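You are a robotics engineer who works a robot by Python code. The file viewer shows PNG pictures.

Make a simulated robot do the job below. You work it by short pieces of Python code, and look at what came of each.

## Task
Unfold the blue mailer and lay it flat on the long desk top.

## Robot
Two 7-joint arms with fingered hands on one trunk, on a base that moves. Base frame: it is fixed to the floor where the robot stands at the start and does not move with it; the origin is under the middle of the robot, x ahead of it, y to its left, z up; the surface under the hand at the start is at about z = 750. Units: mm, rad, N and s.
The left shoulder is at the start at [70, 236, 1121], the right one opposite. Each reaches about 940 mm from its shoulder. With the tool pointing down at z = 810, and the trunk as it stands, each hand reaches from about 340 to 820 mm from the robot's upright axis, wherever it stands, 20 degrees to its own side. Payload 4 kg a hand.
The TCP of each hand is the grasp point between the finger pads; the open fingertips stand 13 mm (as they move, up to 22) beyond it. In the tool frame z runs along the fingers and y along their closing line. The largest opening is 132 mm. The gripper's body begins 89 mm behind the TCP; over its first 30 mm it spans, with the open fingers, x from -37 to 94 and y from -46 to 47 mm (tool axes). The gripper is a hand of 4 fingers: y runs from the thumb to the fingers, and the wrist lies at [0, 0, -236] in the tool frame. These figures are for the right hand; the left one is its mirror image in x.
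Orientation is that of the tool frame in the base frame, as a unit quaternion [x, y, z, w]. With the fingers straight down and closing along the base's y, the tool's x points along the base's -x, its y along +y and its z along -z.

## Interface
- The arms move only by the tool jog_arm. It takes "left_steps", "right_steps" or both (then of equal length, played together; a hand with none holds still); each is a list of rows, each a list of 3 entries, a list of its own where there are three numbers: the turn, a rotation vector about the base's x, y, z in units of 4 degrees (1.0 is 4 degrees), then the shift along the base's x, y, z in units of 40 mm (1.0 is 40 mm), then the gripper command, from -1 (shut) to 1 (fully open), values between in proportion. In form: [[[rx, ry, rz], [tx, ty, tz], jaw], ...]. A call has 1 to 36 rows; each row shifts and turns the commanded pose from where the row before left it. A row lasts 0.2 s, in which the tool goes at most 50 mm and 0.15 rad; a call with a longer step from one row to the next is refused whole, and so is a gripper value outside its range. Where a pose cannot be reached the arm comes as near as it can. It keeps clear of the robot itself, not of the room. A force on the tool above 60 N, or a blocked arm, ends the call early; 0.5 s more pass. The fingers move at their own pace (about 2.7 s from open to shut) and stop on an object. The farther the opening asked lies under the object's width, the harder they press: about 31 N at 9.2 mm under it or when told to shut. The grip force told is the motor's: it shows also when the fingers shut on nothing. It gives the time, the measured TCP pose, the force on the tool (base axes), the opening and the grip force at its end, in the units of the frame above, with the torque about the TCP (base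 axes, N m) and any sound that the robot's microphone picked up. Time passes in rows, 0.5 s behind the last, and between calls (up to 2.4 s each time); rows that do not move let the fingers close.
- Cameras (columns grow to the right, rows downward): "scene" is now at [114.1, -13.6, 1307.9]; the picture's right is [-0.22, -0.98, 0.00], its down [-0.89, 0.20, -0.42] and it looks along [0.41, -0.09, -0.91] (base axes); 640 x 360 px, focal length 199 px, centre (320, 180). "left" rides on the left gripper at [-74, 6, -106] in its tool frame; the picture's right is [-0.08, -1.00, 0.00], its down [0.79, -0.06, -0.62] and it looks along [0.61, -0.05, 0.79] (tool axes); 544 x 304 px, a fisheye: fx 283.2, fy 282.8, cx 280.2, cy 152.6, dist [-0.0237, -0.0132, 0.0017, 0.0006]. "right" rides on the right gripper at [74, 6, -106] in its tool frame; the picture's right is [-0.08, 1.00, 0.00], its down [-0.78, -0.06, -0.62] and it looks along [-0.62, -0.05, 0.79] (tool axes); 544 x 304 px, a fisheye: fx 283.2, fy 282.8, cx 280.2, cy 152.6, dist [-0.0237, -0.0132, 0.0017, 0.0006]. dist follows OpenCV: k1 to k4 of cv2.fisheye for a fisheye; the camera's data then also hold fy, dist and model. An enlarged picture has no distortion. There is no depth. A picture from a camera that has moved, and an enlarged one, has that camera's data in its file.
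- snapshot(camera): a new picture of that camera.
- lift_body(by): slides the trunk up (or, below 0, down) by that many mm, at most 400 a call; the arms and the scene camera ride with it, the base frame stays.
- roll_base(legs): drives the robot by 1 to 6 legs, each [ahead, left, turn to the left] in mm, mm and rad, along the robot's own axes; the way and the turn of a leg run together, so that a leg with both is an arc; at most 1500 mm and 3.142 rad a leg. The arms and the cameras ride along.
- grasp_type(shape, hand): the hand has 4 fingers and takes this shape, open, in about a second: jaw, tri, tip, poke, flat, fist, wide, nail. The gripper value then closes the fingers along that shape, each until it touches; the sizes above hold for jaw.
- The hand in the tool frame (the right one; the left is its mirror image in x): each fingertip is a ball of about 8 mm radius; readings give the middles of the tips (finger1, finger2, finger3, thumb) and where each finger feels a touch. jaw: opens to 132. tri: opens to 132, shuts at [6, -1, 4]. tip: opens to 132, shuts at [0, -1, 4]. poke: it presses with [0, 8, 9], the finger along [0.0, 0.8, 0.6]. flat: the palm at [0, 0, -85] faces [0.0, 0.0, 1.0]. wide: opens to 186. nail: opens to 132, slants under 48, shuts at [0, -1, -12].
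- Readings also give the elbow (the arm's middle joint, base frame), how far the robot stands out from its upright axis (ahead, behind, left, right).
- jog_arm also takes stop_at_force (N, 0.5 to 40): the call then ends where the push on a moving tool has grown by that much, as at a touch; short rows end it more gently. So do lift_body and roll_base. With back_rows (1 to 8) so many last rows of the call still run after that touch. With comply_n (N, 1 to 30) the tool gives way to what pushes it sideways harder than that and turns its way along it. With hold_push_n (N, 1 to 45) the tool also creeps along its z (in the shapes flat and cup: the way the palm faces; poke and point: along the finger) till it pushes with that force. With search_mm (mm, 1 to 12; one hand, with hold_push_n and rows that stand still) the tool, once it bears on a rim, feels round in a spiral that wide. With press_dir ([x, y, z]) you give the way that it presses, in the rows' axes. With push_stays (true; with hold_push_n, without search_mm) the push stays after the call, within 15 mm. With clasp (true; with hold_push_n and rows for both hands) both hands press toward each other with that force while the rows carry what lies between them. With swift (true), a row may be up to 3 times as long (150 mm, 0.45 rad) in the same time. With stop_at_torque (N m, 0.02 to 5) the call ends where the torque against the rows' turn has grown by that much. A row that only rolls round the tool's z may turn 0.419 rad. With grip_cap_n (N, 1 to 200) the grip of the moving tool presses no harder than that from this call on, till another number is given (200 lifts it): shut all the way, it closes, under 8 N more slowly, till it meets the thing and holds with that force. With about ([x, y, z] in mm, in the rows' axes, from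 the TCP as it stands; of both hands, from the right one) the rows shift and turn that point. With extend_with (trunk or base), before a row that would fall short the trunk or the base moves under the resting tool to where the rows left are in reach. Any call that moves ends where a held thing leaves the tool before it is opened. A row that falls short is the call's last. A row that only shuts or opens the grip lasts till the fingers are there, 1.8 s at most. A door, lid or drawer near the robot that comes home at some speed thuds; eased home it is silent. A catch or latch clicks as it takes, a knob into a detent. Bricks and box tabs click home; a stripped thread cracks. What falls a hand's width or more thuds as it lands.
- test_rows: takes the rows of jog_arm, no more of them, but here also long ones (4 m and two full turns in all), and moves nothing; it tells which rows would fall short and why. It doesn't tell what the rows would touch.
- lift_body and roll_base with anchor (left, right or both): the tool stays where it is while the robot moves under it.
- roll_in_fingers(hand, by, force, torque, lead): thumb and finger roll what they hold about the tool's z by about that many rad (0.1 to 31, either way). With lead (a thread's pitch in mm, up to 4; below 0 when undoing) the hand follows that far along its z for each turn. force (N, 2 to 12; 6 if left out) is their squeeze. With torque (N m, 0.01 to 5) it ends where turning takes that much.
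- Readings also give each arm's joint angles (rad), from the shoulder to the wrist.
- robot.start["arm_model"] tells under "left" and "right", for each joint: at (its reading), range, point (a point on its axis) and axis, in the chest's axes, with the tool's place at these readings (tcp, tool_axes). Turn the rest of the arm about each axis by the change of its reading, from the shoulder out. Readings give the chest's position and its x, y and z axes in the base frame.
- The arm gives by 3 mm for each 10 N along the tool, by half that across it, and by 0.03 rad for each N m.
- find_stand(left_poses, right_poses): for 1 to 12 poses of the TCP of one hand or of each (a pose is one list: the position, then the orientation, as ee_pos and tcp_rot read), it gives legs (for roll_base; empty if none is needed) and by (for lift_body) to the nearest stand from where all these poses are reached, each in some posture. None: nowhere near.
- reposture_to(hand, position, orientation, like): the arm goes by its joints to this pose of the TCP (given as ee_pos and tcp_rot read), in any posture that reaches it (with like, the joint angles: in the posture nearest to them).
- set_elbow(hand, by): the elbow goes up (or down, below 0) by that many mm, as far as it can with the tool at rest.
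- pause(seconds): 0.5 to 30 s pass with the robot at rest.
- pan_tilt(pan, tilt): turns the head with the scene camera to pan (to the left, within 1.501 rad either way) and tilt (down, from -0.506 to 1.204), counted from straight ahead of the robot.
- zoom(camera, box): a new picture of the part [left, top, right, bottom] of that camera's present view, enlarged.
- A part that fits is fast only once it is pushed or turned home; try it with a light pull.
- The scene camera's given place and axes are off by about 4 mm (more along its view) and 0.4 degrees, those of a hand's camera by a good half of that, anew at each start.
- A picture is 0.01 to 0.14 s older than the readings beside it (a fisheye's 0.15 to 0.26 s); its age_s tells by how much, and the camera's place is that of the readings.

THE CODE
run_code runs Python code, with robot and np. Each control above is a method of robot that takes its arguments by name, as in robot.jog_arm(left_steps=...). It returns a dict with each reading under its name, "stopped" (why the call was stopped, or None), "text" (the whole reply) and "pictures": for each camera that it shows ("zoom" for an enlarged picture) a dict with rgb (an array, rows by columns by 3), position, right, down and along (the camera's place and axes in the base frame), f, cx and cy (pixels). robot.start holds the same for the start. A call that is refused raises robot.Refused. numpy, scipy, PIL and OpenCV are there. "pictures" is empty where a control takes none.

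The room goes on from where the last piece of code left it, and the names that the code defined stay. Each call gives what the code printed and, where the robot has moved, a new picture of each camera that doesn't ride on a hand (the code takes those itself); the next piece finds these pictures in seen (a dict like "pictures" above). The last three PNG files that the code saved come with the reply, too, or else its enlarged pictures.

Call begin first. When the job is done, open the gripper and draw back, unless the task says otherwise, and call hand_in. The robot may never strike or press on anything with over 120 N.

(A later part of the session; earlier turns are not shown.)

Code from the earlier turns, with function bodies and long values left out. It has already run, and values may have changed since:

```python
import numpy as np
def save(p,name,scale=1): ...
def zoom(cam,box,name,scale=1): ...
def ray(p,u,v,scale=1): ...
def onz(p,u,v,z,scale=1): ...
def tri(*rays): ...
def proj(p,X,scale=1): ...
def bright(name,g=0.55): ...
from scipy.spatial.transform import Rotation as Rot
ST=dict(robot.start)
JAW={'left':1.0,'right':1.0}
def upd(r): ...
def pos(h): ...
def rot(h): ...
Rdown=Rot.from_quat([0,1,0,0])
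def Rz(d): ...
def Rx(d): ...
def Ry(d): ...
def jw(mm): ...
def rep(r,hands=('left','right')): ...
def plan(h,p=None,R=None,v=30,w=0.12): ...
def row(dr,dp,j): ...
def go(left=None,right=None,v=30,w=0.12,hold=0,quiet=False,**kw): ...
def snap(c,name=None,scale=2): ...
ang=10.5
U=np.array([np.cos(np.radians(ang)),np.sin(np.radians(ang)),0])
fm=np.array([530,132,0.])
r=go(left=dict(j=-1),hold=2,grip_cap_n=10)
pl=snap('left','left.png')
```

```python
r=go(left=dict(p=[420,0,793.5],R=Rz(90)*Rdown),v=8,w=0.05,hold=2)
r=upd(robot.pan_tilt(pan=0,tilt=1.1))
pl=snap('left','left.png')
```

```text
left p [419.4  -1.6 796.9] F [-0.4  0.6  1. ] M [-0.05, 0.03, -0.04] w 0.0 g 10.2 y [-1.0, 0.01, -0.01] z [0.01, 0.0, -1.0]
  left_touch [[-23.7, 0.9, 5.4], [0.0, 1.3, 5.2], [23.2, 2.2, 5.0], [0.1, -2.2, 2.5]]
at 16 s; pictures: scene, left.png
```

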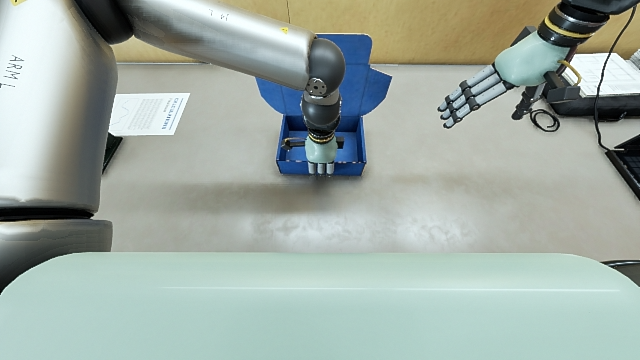

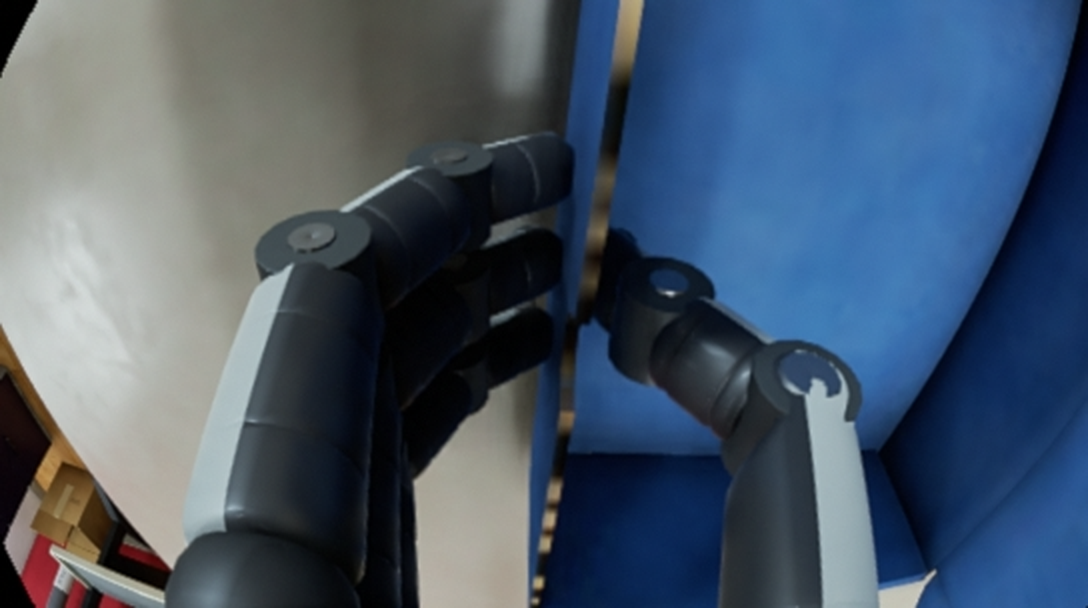

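```python
r=go(left=dict(d=[0,0,-4]),v=2,hold=1)
r=go(left=dict(j=jw(50)),hold=3)
r=go(left=dict(d=[0,0,110]),v=20)
r=go(left=dict(p=[420,200,920],R=Rz(180)*Rdown),right=dict(p=[420,-200,920],R=Rdown),v=20,w=0.1,hold=2)
print(ST['left_joint angles'],ST['right_joint angles'])
z1=zoom('scene',[250,85,400,195],'z1.png',2)
pl=snap('left','left.png');pr=snap('right','right.png')
```

```text
left p [418.5  -1.7 793.5] F [ 0.1 -0.3  2.2] M [0.03, 0.05, 0.01] w 0.0 g 10.2 y [-1.0, 0.01, -0.01] z [0.01, 0.01, -1.0]
  left_touch [[-21.9, 0.6, 5.4], [0.3, 1.0, 5.0], [23.1, 2.1, 5.4], [0.0, -1.9, 2.9]]
left p [418.4  -1.6 793. ] F [-0.2  0.7  0. ] M [0.01, 0.02, -0.02] w 49.2 g 0.1 y [-1.0, 0.01, -0.01] z [0.01, 0.0, -1.0]
left p [418.5  -0.3 901.6] F [0.7 0.3 0.7] M [0.0, 0.02, 0.01] w 49.2 g 0.1 y [-1.0, 0.01, -0.01] z [0.01, 0.0, -1.0]
left p [423.  196.6 919.3] F [0.5 0.7 0. ] M [0.02, -0.03, 0.01] w 49.2 g 0.1 y [0.0, -1.0, 0.0] z [-0.0, -0.0, -1.0]
right p [ 418.4 -201.6  923.4] F [-0.7  0.4  0. ] M [0.02, 0.0, 0.01] w 131.8 g 0.0 y [0.0, 1.0, 0.0] z [-0.0, 0.0, -1.0]
[2.297, 0.74, -2.068, 2.234, -1.262, 0.419, 1.428] [2.416, 0.705, -2.206, 2.255, -1.154, 0.454, 1.443]
at 26 s; pictures: scene, z1.png, left.png, right.png
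```

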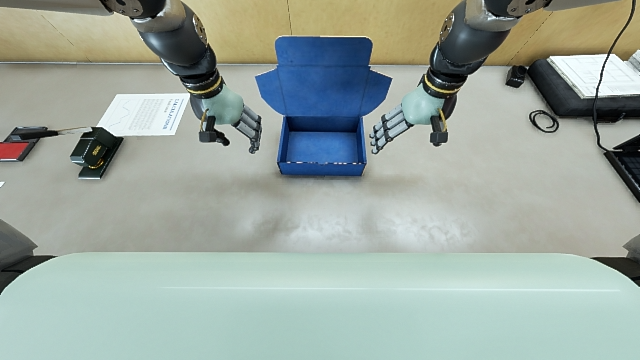

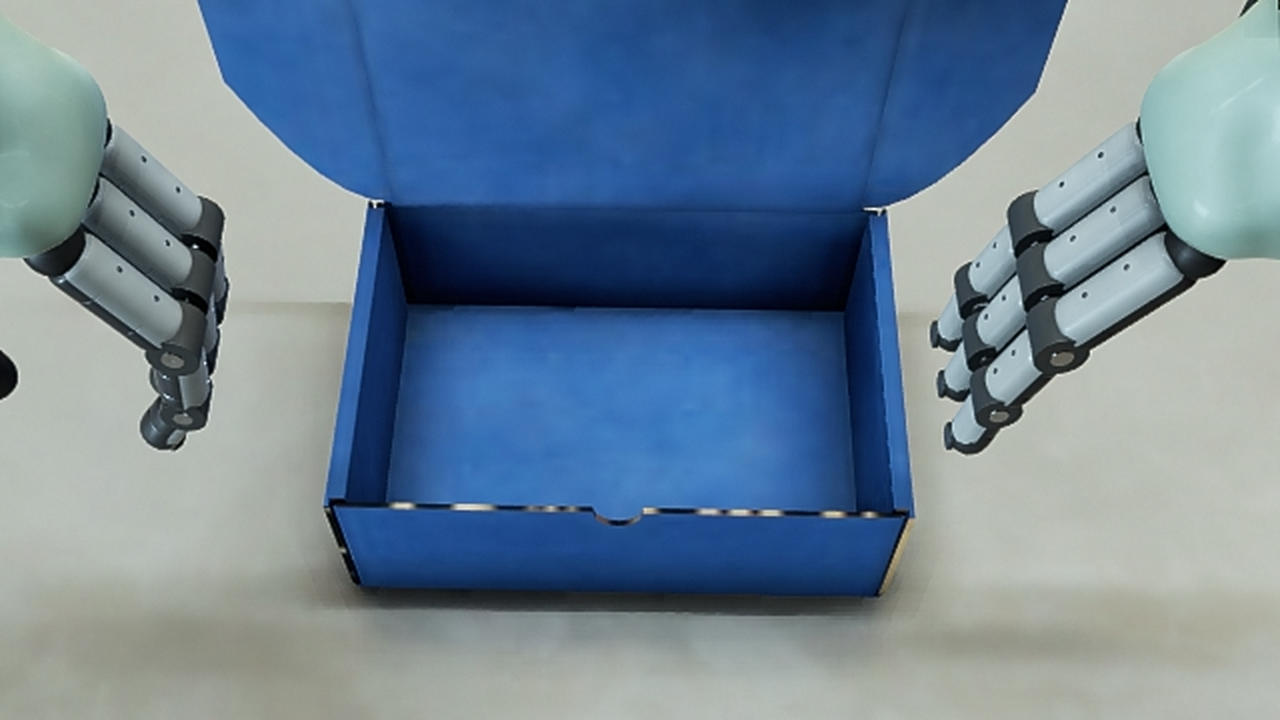

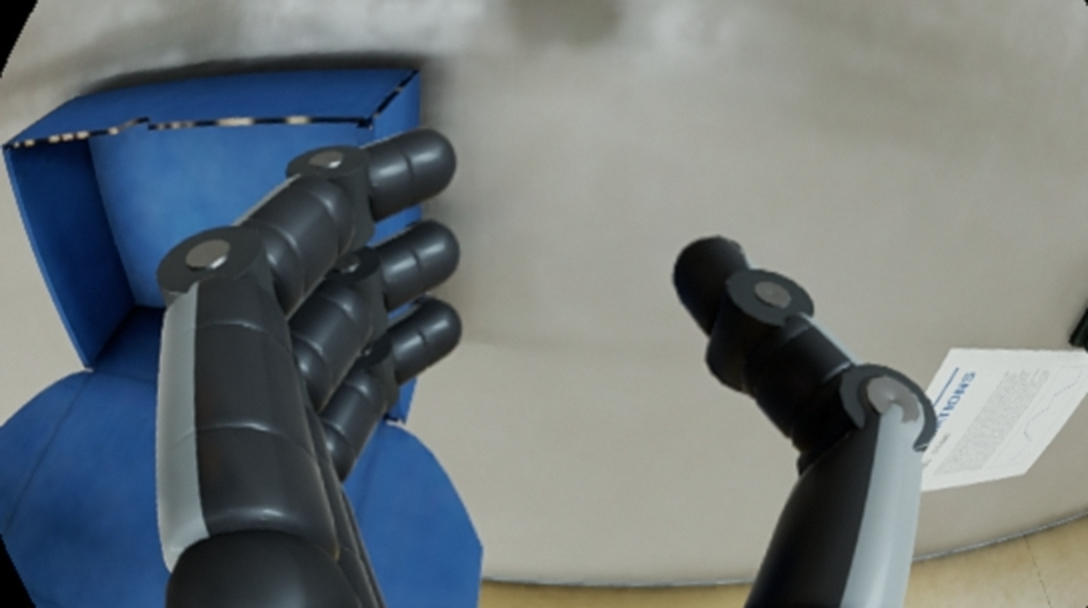

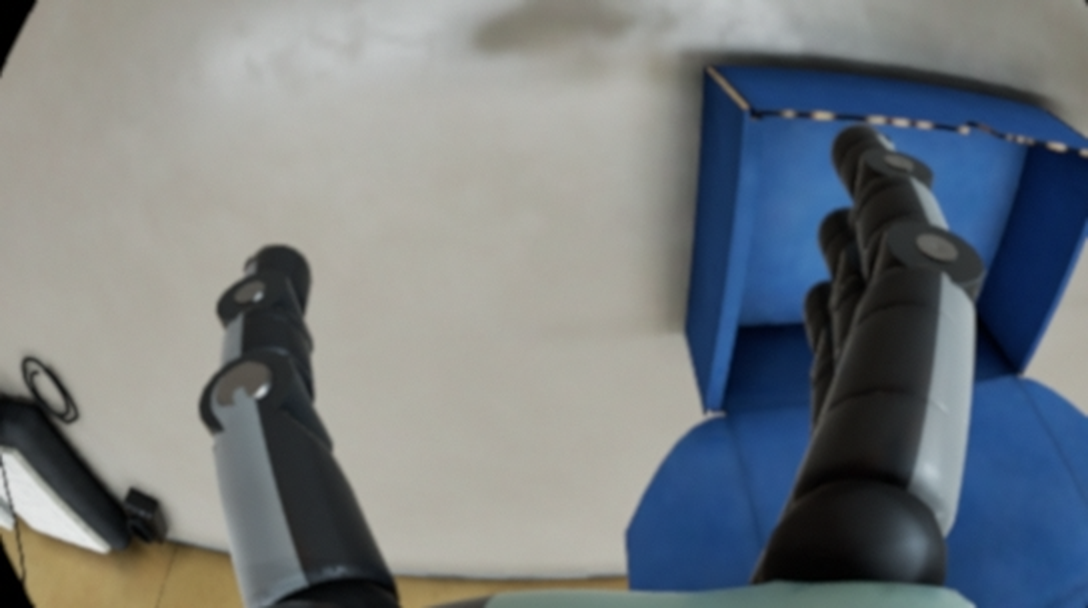

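```python
print('NL',tri(ray(z1,324,503,2),ray(pl,371,126,2)))
print('NR',tri(ray(z1,914,516,2),ray(pl,4,147,2),ray(pr,748,110,2)))
print('FR',tri(ray(z1,887,209,2),ray(pl,82,367,2),ray(pr,705,411,2)))
print('FL',tri(ray(z1,368,201,2),ray(pl,407,421,2),ray(pr,1027,372,2)))
print('NLb',tri(ray(z1,355,586,2),ray(pl,419,71,2)))
print('NRb',tri(ray(z1,882,596,2),ray(pr,706,67,2)))
r=upd(robot.grasp_type(shape='nail',hand='left'))
r=upd(robot.grasp_type(shape='poke',hand='right'))
r=go(left=dict(j=jw(20)),hold=4)
print(ST['left_fingertips'],ST['right_fingertips'])
a=zoom('left',[190,30,400,200],'z1.png',2)
b=zoom('scene',[170,80,290,170],'z2.png',2)
c=zoom('scene',[350,80,470,170],'z3.png',2)
```

```text
NL (array([422.6, 124.5, 823.1]), [1.1, 1.1])
NR (array([ 415.1, -129.3,  822.6]), [4.0, 2.3, 3.0])
FR (array([ 587.4, -133.9,  825.5]), [4.3, 1.2, 3.5])
FL (array([592.7, 122.5, 825.5]), [4.0, 1.9, 2.9])
NLb (array([422.3, 124.9, 744.6]), [0.2, 0.2])
NRb (array([ 410.6, -129.8,  760.7]), [1.8, 1.8])
left p [423.1 196.5 919.4] F [-0.2  0.1  0.3] M [-0.03, 0.01, -0.02] w 21.1 g 0.1 y [0.0, -1.0, 0.0] z [0.0, -0.0, -1.0]
[[-22.4, 101.9, -12.1], [-0.6, 17.4, -11.1], [22.5, 102.2, -11.6], [0.4, -20.2, -12.7]] [[23.2, 11.0, -33.5], [0.7, 11.3, -32.6], [-22.5, 10.8, -33.0], [0.4, -0.1, 3.1]]
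at 32 s; pictures: scene, z1.png, z2.png, z3.png
```

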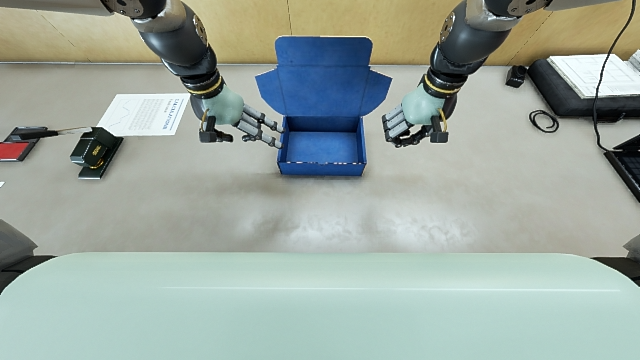

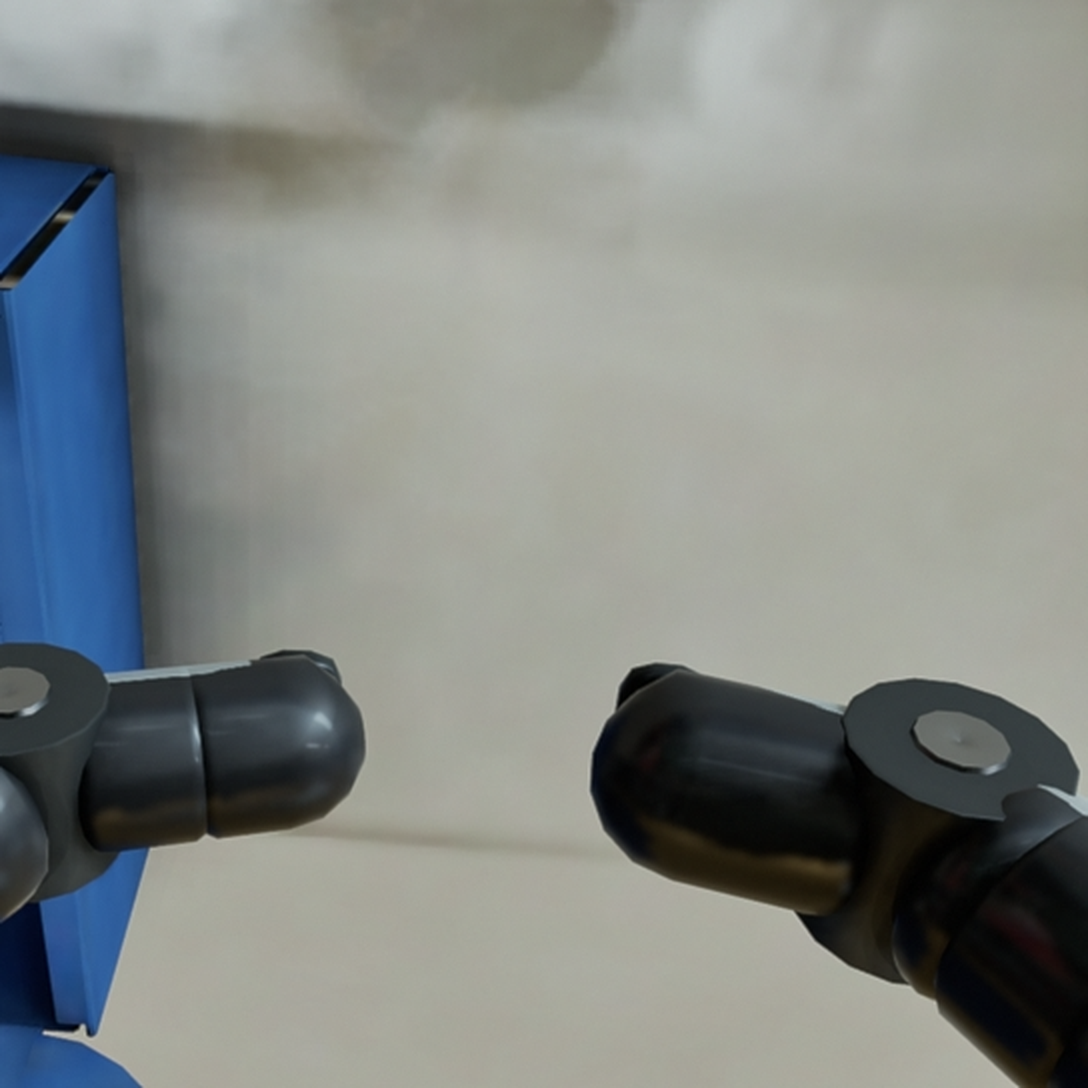

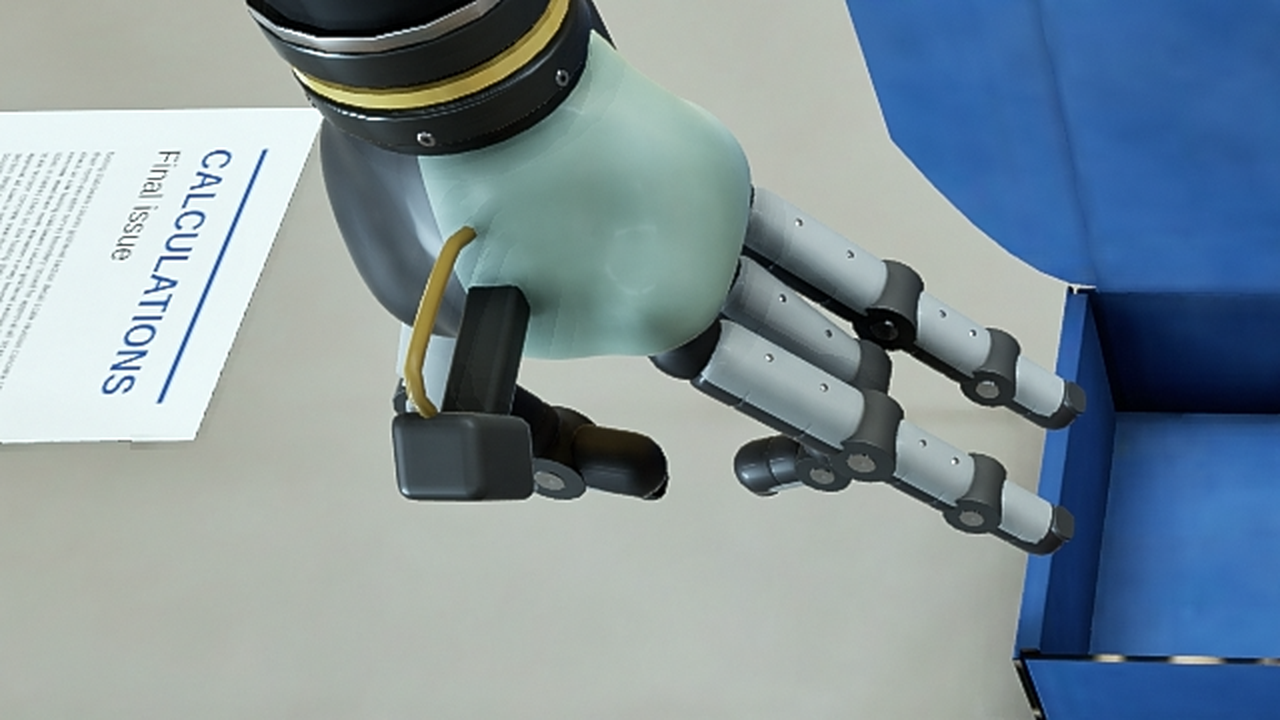

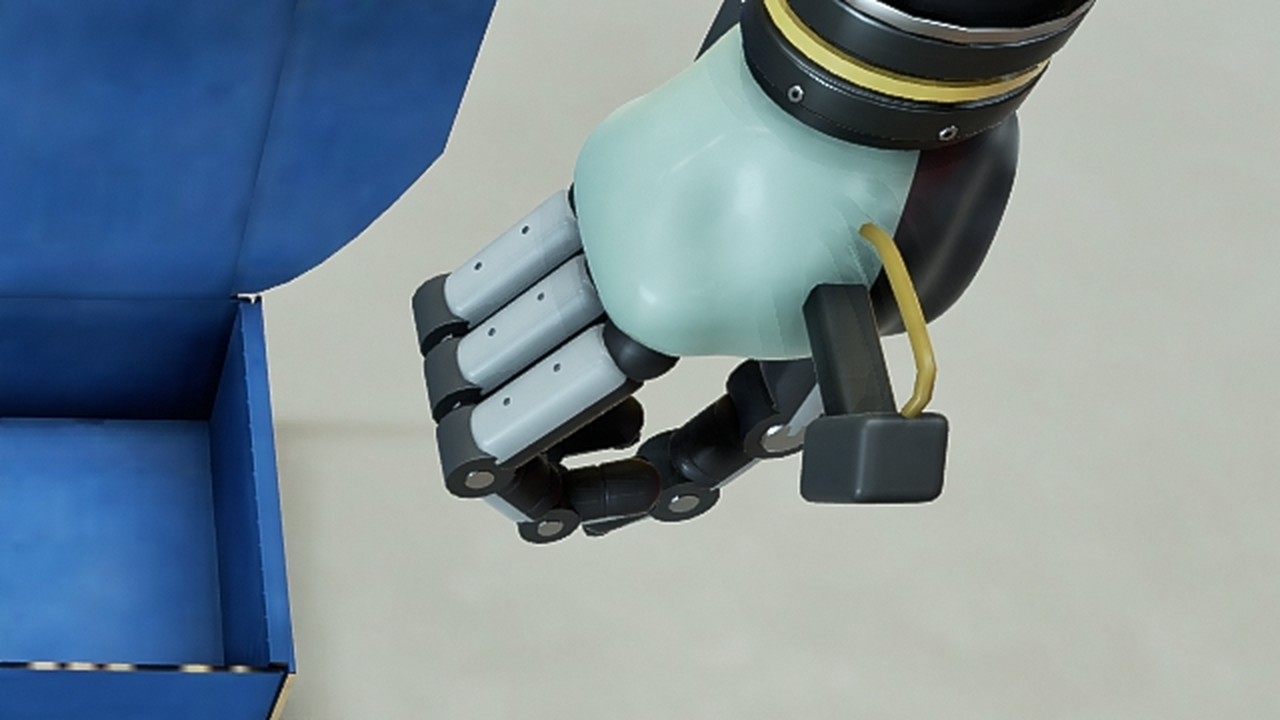

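```python
r=upd(robot.grasp_type(shape='jaw',hand='left'))
r=upd(robot.grasp_type(shape='jaw',hand='right'))
A=-1.2
RL=Rz(180+A)*Rdown; RR=Rz(A)*Rdown
r=go(left=dict(p=[500,50,880],R=RL,j=jw(6)),right=dict(p=[500,-127-38,860],R=RR,j=jw(60)),v=20,hold=6)
r=go(left=dict(p=[500,50,785]),v=20,stop_at_force=3)
r=go(left=dict(d=[0,0,-30]),v=2,stop_at_force=3)
print(ST['left_fingertips'],ST['right_fingertips'])
def tips(h): return pos(h)+rot(h).apply(np.array(ST[h+'_fingertips']))
def touch(h):
    t=ST.get(h+'_touch'); return t
print(tips('left'));print(tips('right'))
pr=snap('right','right.png')
```

```text
left p [497.3  50.9 879.6] F [-0.8  0.5 -0.9] M [0.02, -0.01, 0.01] w 6.4 g 0.1 y [-0.02, -1.0, 0.0] z [0.0, -0.0, -1.0]
right p [ 502.1 -166.5  857.5] F [-0.5 -0.1  0.4] M [-0.03, 0.0, 0.02] w 59.9 g 0.0 y [0.01, 1.0, -0.0] z [-0.0, -0.0, -1.0]
left p [498.1  52.  785.5] F [-0.7 -1.2 -0.1] M [0.01, -0.01, 0.02] w 6.2 g 0.0 y [-0.02, -1.0, 0.0] z [0.0, -0.0, -1.0]
STOPPED: stopped in row 11 (left hand): the force on the tool changed by as much as was asked; the commanded pose now lies on the row's line, as far along as the tool got
left p [500.1  50.  767.9] F [ 0.1  0.9 -0.6] M [-0.03, -0.01, 0.0] w 6.2 g 0.1 y [-0.02, -1.0, 0.0] z [0.0, -0.0, -1.0]
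[[-23.1, 11.4, 4.6], [0.1, 10.5, 5.1], [23.2, 10.7, 4.9], [-0.4, -12.9, 3.9]] [[23.5, 38.1, 4.6], [0.0, 38.0, 5.1], [-22.9, 38.0, 5.1], [-0.2, -39.8, 3.4]]
[[476.8  39.  763.3]
 [500.   39.5 762.8]
 [523.1  38.9 763.1]
 [499.9  62.9 764. ]]
[[ 479.1 -128.1  852.7]
 [ 502.6 -128.5  852.2]
 [ 525.5 -128.8  852.2]
 [ 501.7 -206.3  854.1]]
at 44 s; pictures: scene, right.png
```

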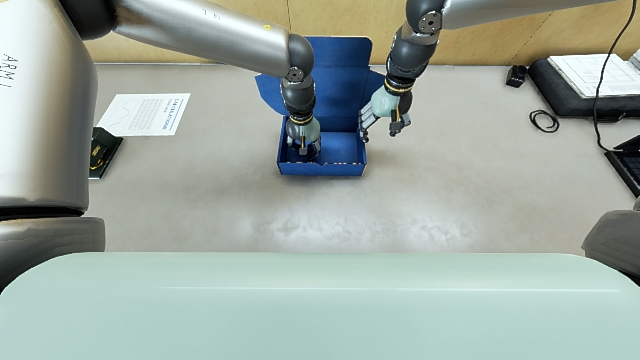

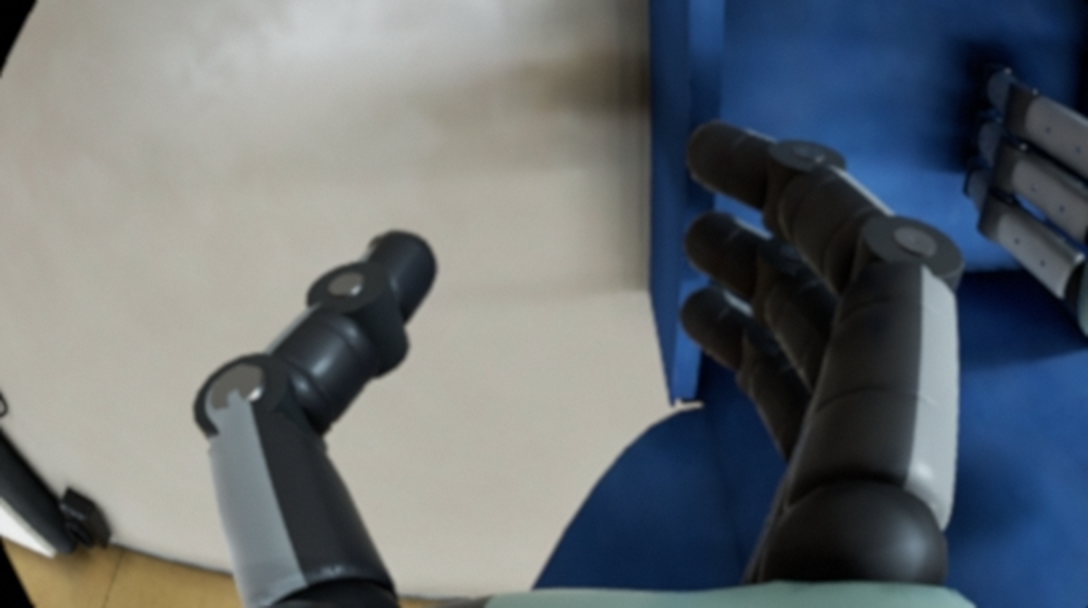

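```python
def upd(r):
    for h in('left','right'):
        ST.pop(h+'_touch',None); ST.pop(h+'_mean force',None)
    for k,v in r.items():
        if k not in('pictures',): ST[k]=v
    return r
def still(h,n,**kw):
    r=upd(robot.jog_arm(**{h+'_steps':[row([0,0,0],[0,0,0],JAW[h])]*n},**kw)); return r
r=still('left',6,hold_push_n=14,push_stays=True);rep(r)
r=go(right=dict(d=[0,1,-30]),v=2,stop_at_force=2)
print(r['text'])
print(tips('right'))
```

```text
left p [500.3  48.9 767.3] F [-0.8  0.4 14.8] M [0.13, 0.12, 0.07] w 6.2 g 0.1 y [-0.01, -1.0, 0.0] z [0.0, -0.0, -1.0]
right p [ 501.6 -166.6  857.6] F [ 0.5 -0.3 -0.8] M [-0.01, 0.01, 0.01] w 59.9 g 0.1 y [0.01, 1.0, -0.0] z [0.0, -0.0, -1.0]
  left_touch [[-23.8, 8.8, 13.9], None, None, [-0.6, -14.8, 15.2]]
STOPPED: stopped in row 10 (right hand): the force on the tool changed by as much as was asked; the commanded pose now lies on the row's line, as far along as the tool got
right p [ 500.2 -165.3  841.2] F [ 0.6 -0.5  0.1] M [-0.03, -0.02, 0.0] w 60.1 g 0.1 y [0.01, 1.0, 0.0] z [0.0, -0.0, -1.0]
  left_touch [[-24.7, 9.3, 15.1], None, None, [-1.3, -14.0, 14.7]]
clock: 48.0
left_ee_pos: [500.4, 49.3, 767.6]
left_tcp_rot: [1.0, -0.007, 0.001, -0.002]
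left_contact_force: [-1.5, 0.5, 14.3]
left_still pressing with: 14
left_moment: [0.19, 0.07, 0.05]
left_gripper_width: 5.1
left_gripper_force: 0.1
left_shape: jaw
left_fingertips: [[-21.9, 11.2, 4.8], [0.1, 10.5, 5.1], [23.2, 10.7, 4.9], [0.7, -11.3, 4.3]]
left_touch: [[-24.7, 9.3, 15.1], -, -, [-1.3, -14.0, 14.7]]
left_joint angles: [1.885, 0.223, -2.119, 1.752, -1.054, 0.213, 1.485]
left_elbow: [403.7, 286.8, 1210.0]
right_ee_pos: [500.2, -165.3, 841.2]
right_tcp_rot: [0.007, 1.0, 0.0, 0.001]
right_contact_force: [0.6, -0.5, 0.1]
right_moment: [-0.03, -0.02, 0.0]
right_gripper_width: 60.1
right_gripper_force: 0.1
right_shape: jaw
right_fingertips: [[23.5, 38.1, 4.6], [0.0, 38.0, 5.1], [-22.9, 38.0, 5.1], [-0.2, -39.8, 3.4]]
right_joint angles: [2.115, 0.515, -2.208, 1.936, -1.082, 0.312, 1.365]
right_elbow: [349.2, -388.6, 1268.4]
right joints allow a turn about the tool's z of: [1.745, -4.363]
trunk travel left (down, up): [-600.0, 340.0]
robot x, y, heading: [-0.4, 0.9, -0.002]
stands out: [546.0, 288.0, 356.0, 464.0]
chest position: [3.6, -2.1, 1121.5]
chest axes: [[1.0, 0.0, -0.0025], [0.0, 1.0, 0.0005], [0.0025, -0.0005, 1.0]]
head pan, tilt: [0.002, 1.101]
stopped in row 10 (right hand): the force on the tool changed by as much as was asked; the commanded pose now lies on the row's line, as far along as the tool got
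[[ 477.2 -126.9  836.6]
 [ 500.7 -127.3  836.1]
 [ 523.6 -127.6  836.1]
 [ 499.8 -205.1  837.8]]
at 48 s; pictures: scene
```

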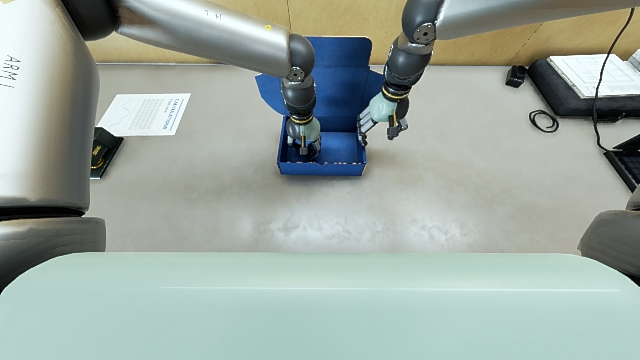

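```python
r=go(right=dict(d=[0,20,2]),v=10,quiet=True)
r=go(right=dict(p=[500,-145,825.5]),v=10,hold=2)
def step(h,d,dr=(0,0,0),hold=3,n=1,pr=True,**kw):
    r=upd(robot.jog_arm(**{h+'_steps':[row(np.radians(dr)/n,np.array(d)/n,JAW[h])]*n+[row([0,0,0],[0,0,0],JAW[h])]*hold},**kw))
    o='left' if h=='right' else 'right'
    if pr:
        print(pos(h),'F',np.array(ST.get(h+'_mean force',ST[h+'_contact_force'])),'other',np.array(ST.get(o+'_mean force',ST[o+'_contact_force'])),'t',ST.get(h+'_touch'),r['stopped'] or '',[ (k,r[k]) for k in r if 'sound' in k or 'hear' in k])
    return r
def F(h): return np.array(ST.get(h+'_mean force',ST[h+'_contact_force']))
for i in range(12):
    r=step('right',[0,-1.5,0])
    if abs(F('right')[1])>6: break
print(tips('right'))
z1=zoom('scene',[320,100,400,185],'z1.png',2)
pr=snap('right','right.png')
```

```text
right p [ 498.9 -145.7  824.9] F [ 0.1 -1.  -0.3] M [0.02, 0.0, 0.0] w 60.1 g 0.1 y [0.01, 1.0, -0.0] z [0.0, -0.0, -1.0]
  left_touch [[-24.0, 9.6, 13.5], None, None, [-0.6, -13.7, 13.9]]
[ 497.9 -146.5  825.3] F [-0.1  0.3  0. ] other [-1.3  0.9 14. ] t None  []
[ 498.2 -149.4  826.6] F [-0.  -0.4  0.3] other [-0.8  0.8 14.2] t None  []
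[ 498.8 -148.4  826.1] F [0.  0.1 0.1] other [-1.1  0.3 13.3] t None  []
[ 500.3 -149.9  825.3] F [ 0.1  0.1 -0.3] other [-0.6 -1.9 12.7] t None  []
[ 499.2 -152.4  825.5] F [ 0.   0.9 -0.2] other [-0.5 -0.9 13.3] t [None, [-0.1, 31.2, 4.9], [-23.0, 30.2, 5.1], None]  []
[ 499.2 -152.1  826.6] F [-0.3  2.1 -0.1] other [-0.7 -1.8 13.2] t [[22.7, 32.2, 4.7], [-0.4, 32.4, 5.3], [-23.2, 31.6, 5.5], None]  []
[ 499.5 -152.5  826.9] F [-0.7  4.7 -0.5] other [-0.9 -1.5 13.7] t [[22.7, 31.6, 6.1], [-0.3, 31.4, 5.0], [-23.0, 32.3, 4.6], None]  []
[ 498.7 -153.2  827.5] F [-1.2  7.3 -0.1] other [-0.4 -2.  14.2] t [[22.5, 32.1, 6.2], [0.4, 32.2, 6.6], [-22.6, 32.4, 4.7], None]  []
[[ 476.4 -114.4  821.6]
 [ 498.8 -114.9  822.6]
 [ 522.  -115.3  823.5]
 [ 498.4 -193.   824. ]]
at 60 s; pictures: scene, z1.png, right.png
```

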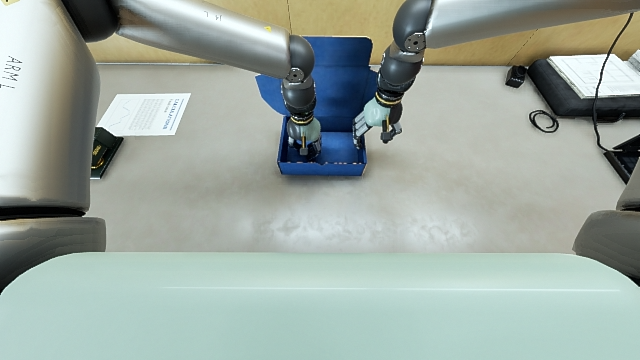

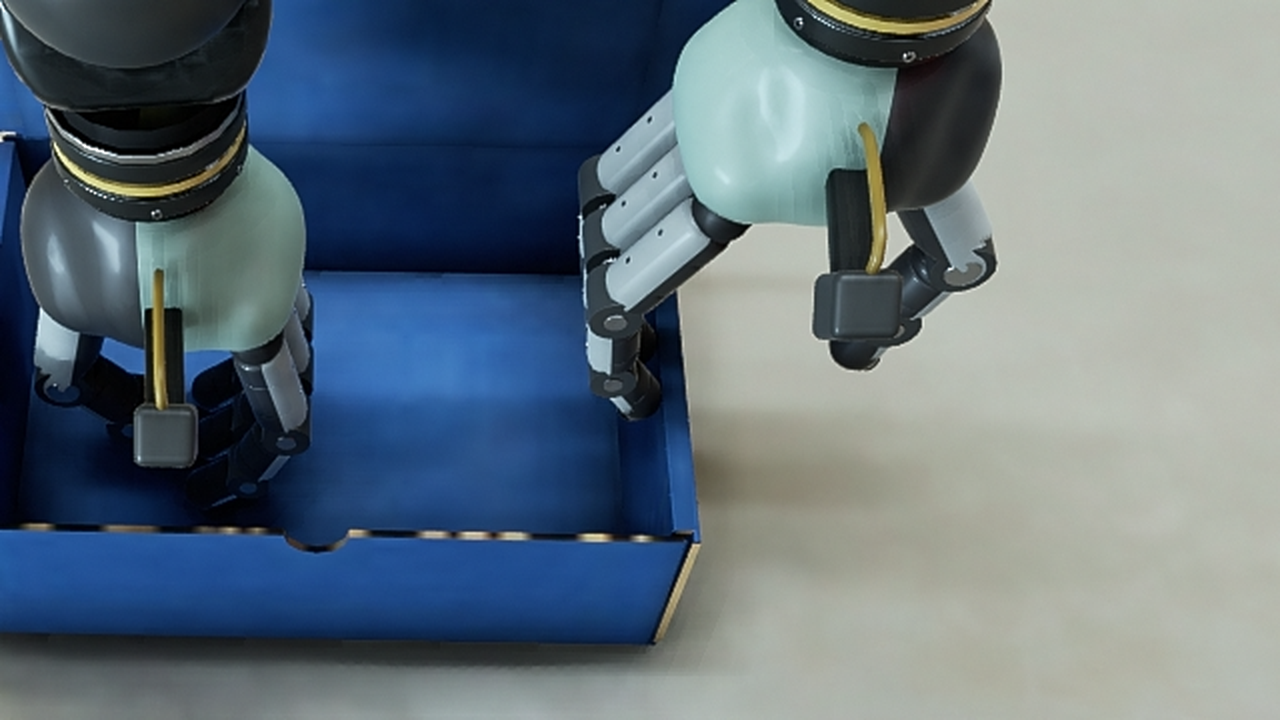

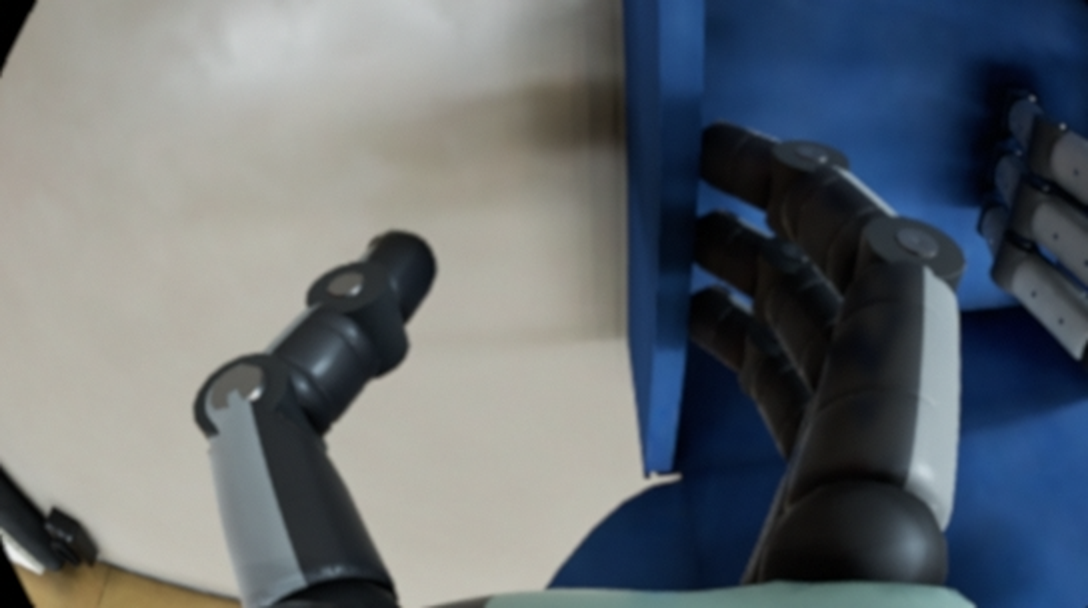

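```python
z0=zoom('scene',[335,135,385,180],'z0.png',2)
for i in range(5):
    r=step('right',[0,-0.5,1.0])
    if abs(F('right')[1])<3: break
print(tips('right'))
z1=zoom('scene',[335,135,385,180],'z1.png',2)
pl=snap('left','left.png')
```

```text
[ 498.6 -152.9  826.2] F [-0.4  7.2 -1.4] other [-0.4 -2.3 14.4] t [[24.1, 31.8, 5.6], [-0.4, 32.4, 4.6], [-23.3, 32.3, 5.0], None]  []
[ 498.9 -156.3  826.4] F [ 0.3  7.4 -3. ] other [-0.6 -3.2 14.2] t [[22.5, 32.0, 5.7], [0.2, 31.8, 5.0], [-23.1, 30.6, 4.5], None]  []
[ 498.3 -156.1  828.3] F [ 0.1  7.3 -3.5] other [-0.5 -3.5 14.1] t [[23.7, 31.9, 5.5], [-0.2, 32.1, 5.0], [-22.9, 30.7, 6.4], None]  []
[ 498.9 -156.   829.4] F [ 0.6  7.  -2.3] other [-0.7 -3.3 14.9] t [[22.6, 31.8, 6.0], [0.0, 31.5, 6.3], [-23.1, 30.7, 6.3], None]  []
[ 499.1 -156.8  831.9] F [ 0.   7.4 -0.7] other [-0.2 -3.3 14.5] t [[23.1, 32.1, 8.2], [-0.5, 31.5, 8.0], [-22.5, 31.8, 8.3], None]  []
[[ 476.2 -118.8  825.9]
 [ 499.2 -118.5  827. ]
 [ 522.5 -119.   827.9]
 [ 498.7 -196.6  828.4]]
at 65 s; pictures: scene, z0.png, z1.png, left.png
```

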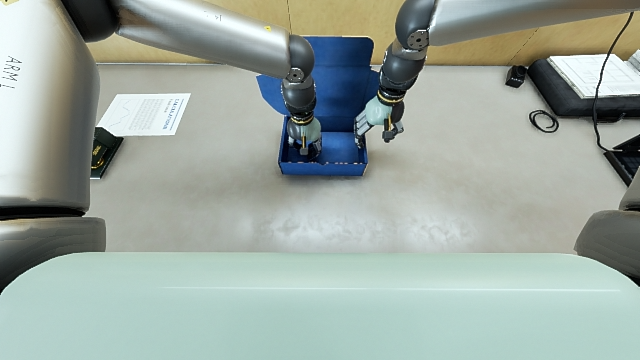

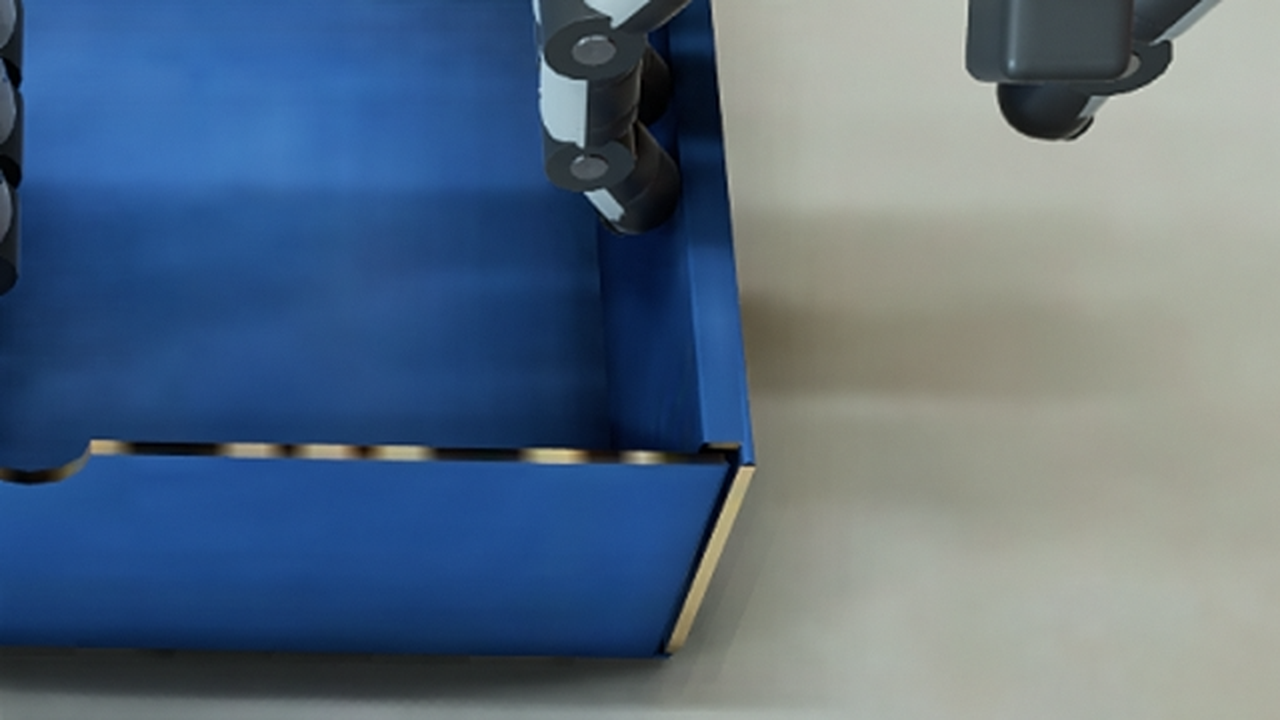

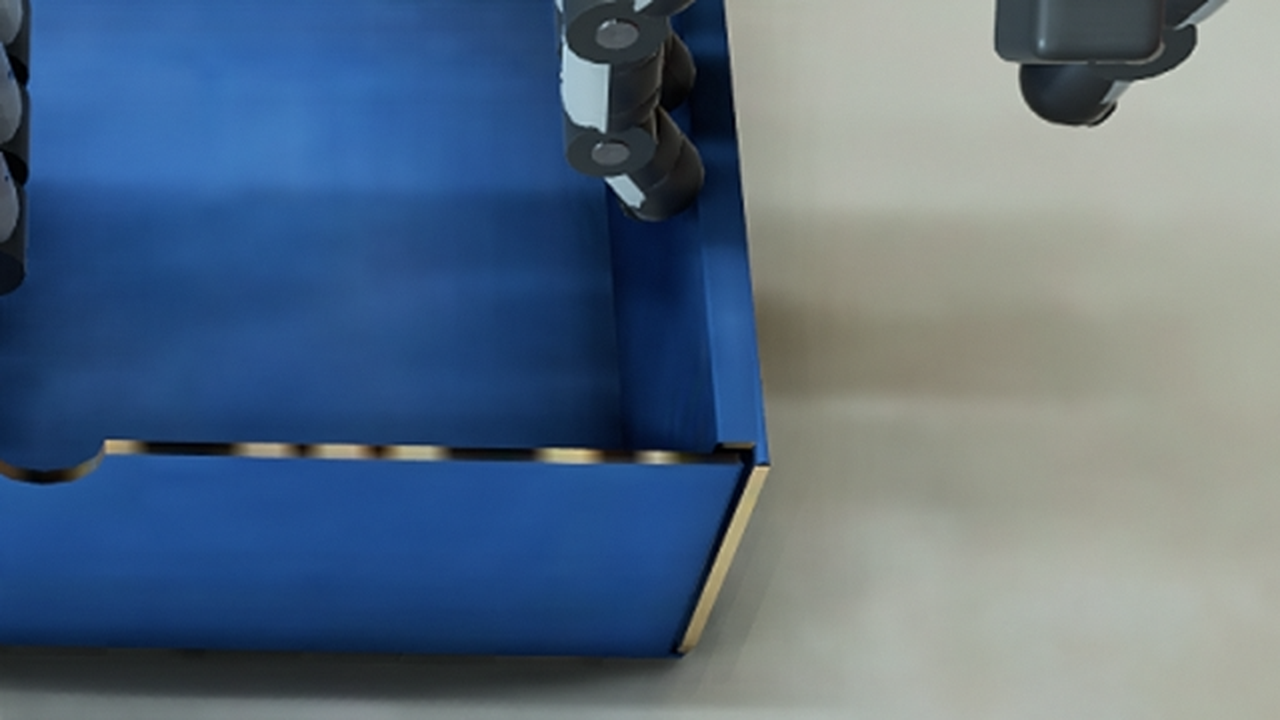

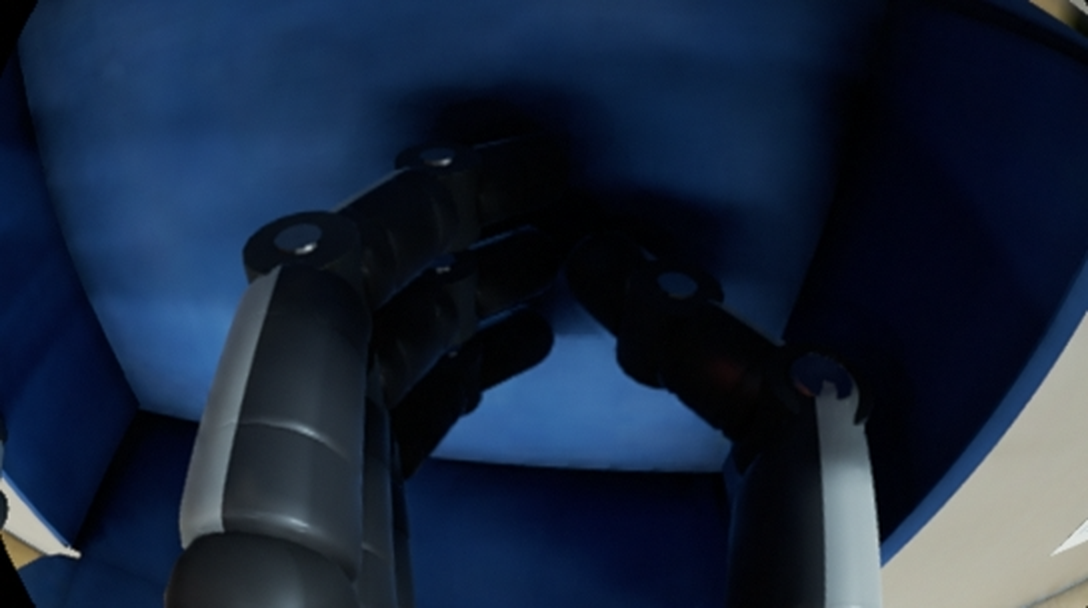

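```python
r=go(right=dict(p=[500,-150,850]),v=10,quiet=True)
r=go(left=dict(d=[0,0,25]),v=10,quiet=True)
r=go(left=dict(p=[500,20,790],j=1),v=10,hold=10)
print(tips('left'))
r=go(left=dict(p=[500,20,774]),v=5,hold=1)
r=go(left=dict(d=[0,-0,-12]),v=2,stop_at_force=3)
print(tips('left'))
z1=zoom('scene',[260,100,400,185],'z1.png',2)
```

```text
left p [501.9  21.7 790.5] F [-0.1 -0.4  0.1] M [0.0, 0.02, 0.04] w 132.0 g 0.0 y [-0.02, -1.0, 0.0] z [0.01, -0.0, -1.0]
[[477.4 -51.2 785. ]
 [499.8 -52.6 785. ]
 [523.7 -52.5 784.9]
 [504.   97.8 786.1]]
left p [498.3  18.4 772.6] F [-0.3 -0.2  1.3] M [0.0, -0.02, 0.0] w 132.0 g 0.0 y [-0.02, -1.0, 0.0] z [0.01, -0.0, -1.0]
STOPPED: stopped in row 6 (left hand): the force on the tool changed by as much as was asked; the commanded pose now lies on the row's line, as far along as the tool got
left p [497.3  19.9 766.3] F [-0.4 -0.2  0.2] M [0.01, -0.02, 0.01] w 131.4 g 0.0 y [-0.02, -1.0, 0.0] z [0.01, -0.0, -1.0]
[[472.8 -53.  760.8]
 [495.2 -54.4 760.8]
 [518.6 -54.5 761.8]
 [498.5  95.8 763.5]]
at 73 s; pictures: scene, z1.png
```

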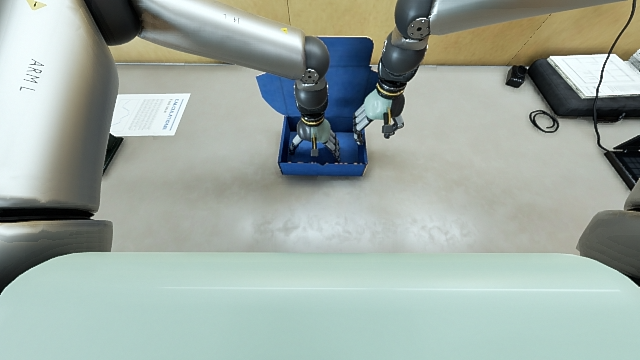

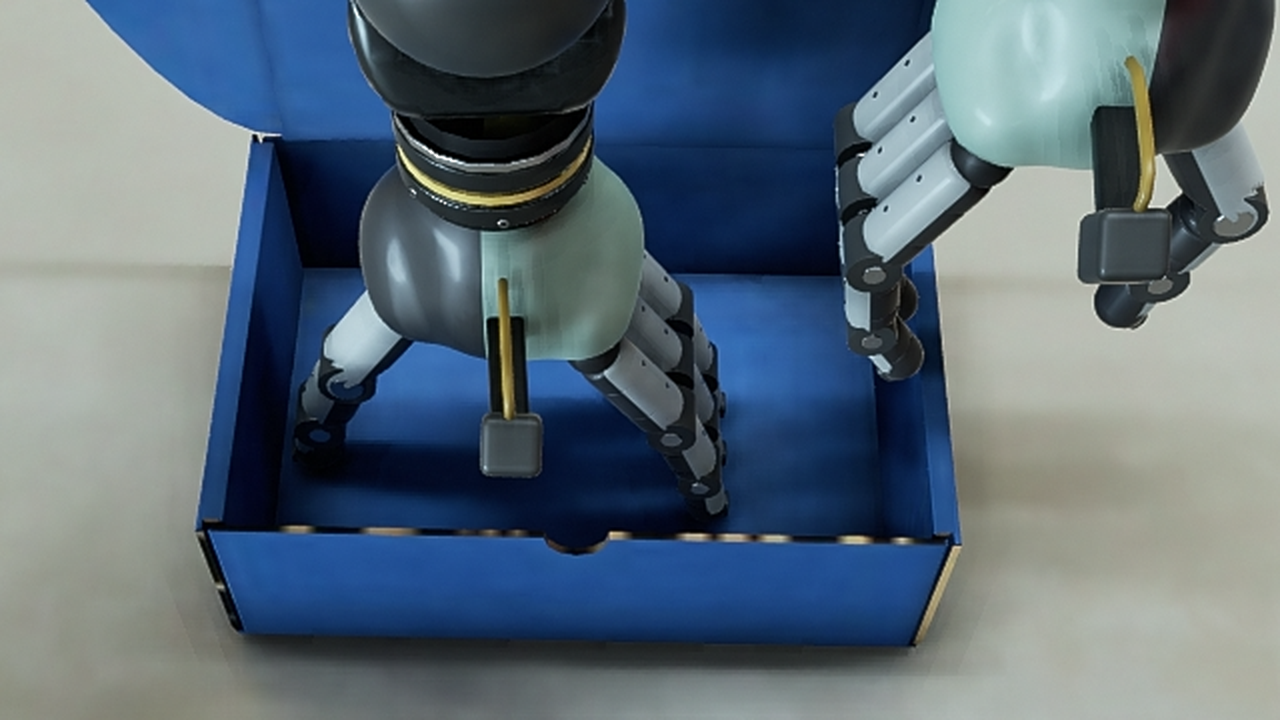

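```python
r=step('left',[0,5,1.0])
r=still('left',6,hold_push_n=20,push_stays=True);rep(r,['left']); print(tips('left'))
r=go(right=dict(p=[500,-150,827.5]),v=10,hold=2)
z0=zoom('scene',[335,135,385,180],'z0.png',2)
for i in range(16):
    r=step('right',[0,-1.5,0])
    if abs(F('right')[1])>14: break
print(tips('right'))
z1=zoom('scene',[335,135,385,180],'z1.png',2)
```

```text
[498.4  24.2 765.9] F [-0.5 -0.3  0.1] other [-0.1 -0.4  0.1] t None  []
left p [498.7  23.  763.2] F [-3.3  0.3 17.5] M [0.08, 0.09, -0.02] w 130.6 g 0.1 y [-0.02, -1.0, 0.0] z [0.01, -0.0, -1.0]
  left_touch [[-23.5, 75.6, 10.8], [0.7, 73.5, 11.5], [22.5, 74.3, 11.5], [0.2, -77.3, 10.0]]
[[474.  -51.4 758.7]
 [497.4 -50.8 759.7]
 [520.2 -51.4 759.7]
 [500.2 100.2 760.2]]
right p [ 500.7 -150.   826.3] F [0.5 0.  0. ] M [-0.03, -0.01, 0.01] w 59.7 g 0.0 y [0.02, 1.0, 0.0] z [0.0, -0.0, -1.0]
  left_touch [[-23.4, 73.8, 11.0], [-0.4, 73.7, 12.0], [22.1, 74.0, 11.7], [-0.1, -77.3, 9.9]]
[ 499.2 -150.6  828.2] F [-0.  -0.3  0. ] other [-2.5  1.7 19.6] t None  []
[ 500.5 -153.4  827. ] F [0.  0.1 0.4] other [-2.5  1.4 20.2] t None  []
[ 499.3 -155.8  828.3] F [0.  1.4 0.1] other [-2.6  0.2 20.5] t [[23.5, 31.1, 4.8], [-0.1, 31.3, 5.5], [-22.9, 31.1, 5.0], None]  []
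[ 499.  -155.1  827.9] F [0.9 2.6 0.6] other [-2.7  0.8 20. ] t [[22.8, 32.8, 6.2], [0.0, 31.4, 6.1], [-22.9, 30.7, 6.7], None]  []
[ 498.7 -156.6  827.7] F [-0.1  5.4 -0.5] other [-2.7  0.8 21.2] t [[23.1, 32.5, 5.1], [-0.4, 32.0, 4.9], [-22.7, 31.2, 4.7], None]  []
[ 498.8 -156.6  827.6] F [-0.3  7.6 -0.3] other [-2.   0.3 21.4] t [[23.2, 32.3, 4.7], [-0.1, 31.9, 4.6], [-23.3, 31.8, 5.9], None]  []
[ 499.5 -158.3  828.3] F [-0.2  8.1  0.2] other [-0.2 -1.7 19.7] t [[23.6, 32.2, 5.8], [0.7, 31.5, 5.2], [-23.4, 31.1, 4.9], None]  []
[ 499.2 -159.7  827.1] F [-0.2  9.9 -1.4] other [-0.5 -3.  19.2] t [[23.4, 33.0, 4.6], [-0.3, 31.6, 4.8], [-22.1, 32.2, 5.1], None]  []
[ 498.2 -160.9  827.2] F [ 0.7 10.9 -2.5] other [-0.6 -4.8 19.5] t [[23.0, 33.3, 4.7], [0.3, 31.8, 4.1], [-23.3, 31.2, 4.4], None]  []
[ 498.9 -161.2  828.4] F [ 0.2 11.6 -2.4] other [-0.2 -6.2 18.9] t [[23.4, 33.5, 5.8], [-0.1, 31.8, 5.1], [-23.2, 32.1, 4.7], None]  []
[ 499.6 -162.   827.8] F [-0.  12.8 -2.5] other [ 0.1 -7.3 19.1] t [[22.8, 33.0, 5.0], [0.6, 31.7, 4.9], [-23.3, 31.3, 6.5], None]  []
[ 499.7 -162.4  827.6] F [-0.3 14.8 -1.4] other [-1.  -7.7 19.9] t [[23.0, 32.8, 4.9], [0.2, 32.3, 4.9], [-23.1, 31.8, 5.0], None]  []
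[[ 476.7 -124.4  823.1]
 [ 500.4 -123.2  823.4]
 [ 523.3 -125.   823.5]
 [ 499.4 -202.2  824. ]]
at 91 s; pictures: scene, z0.png, z1.png
```

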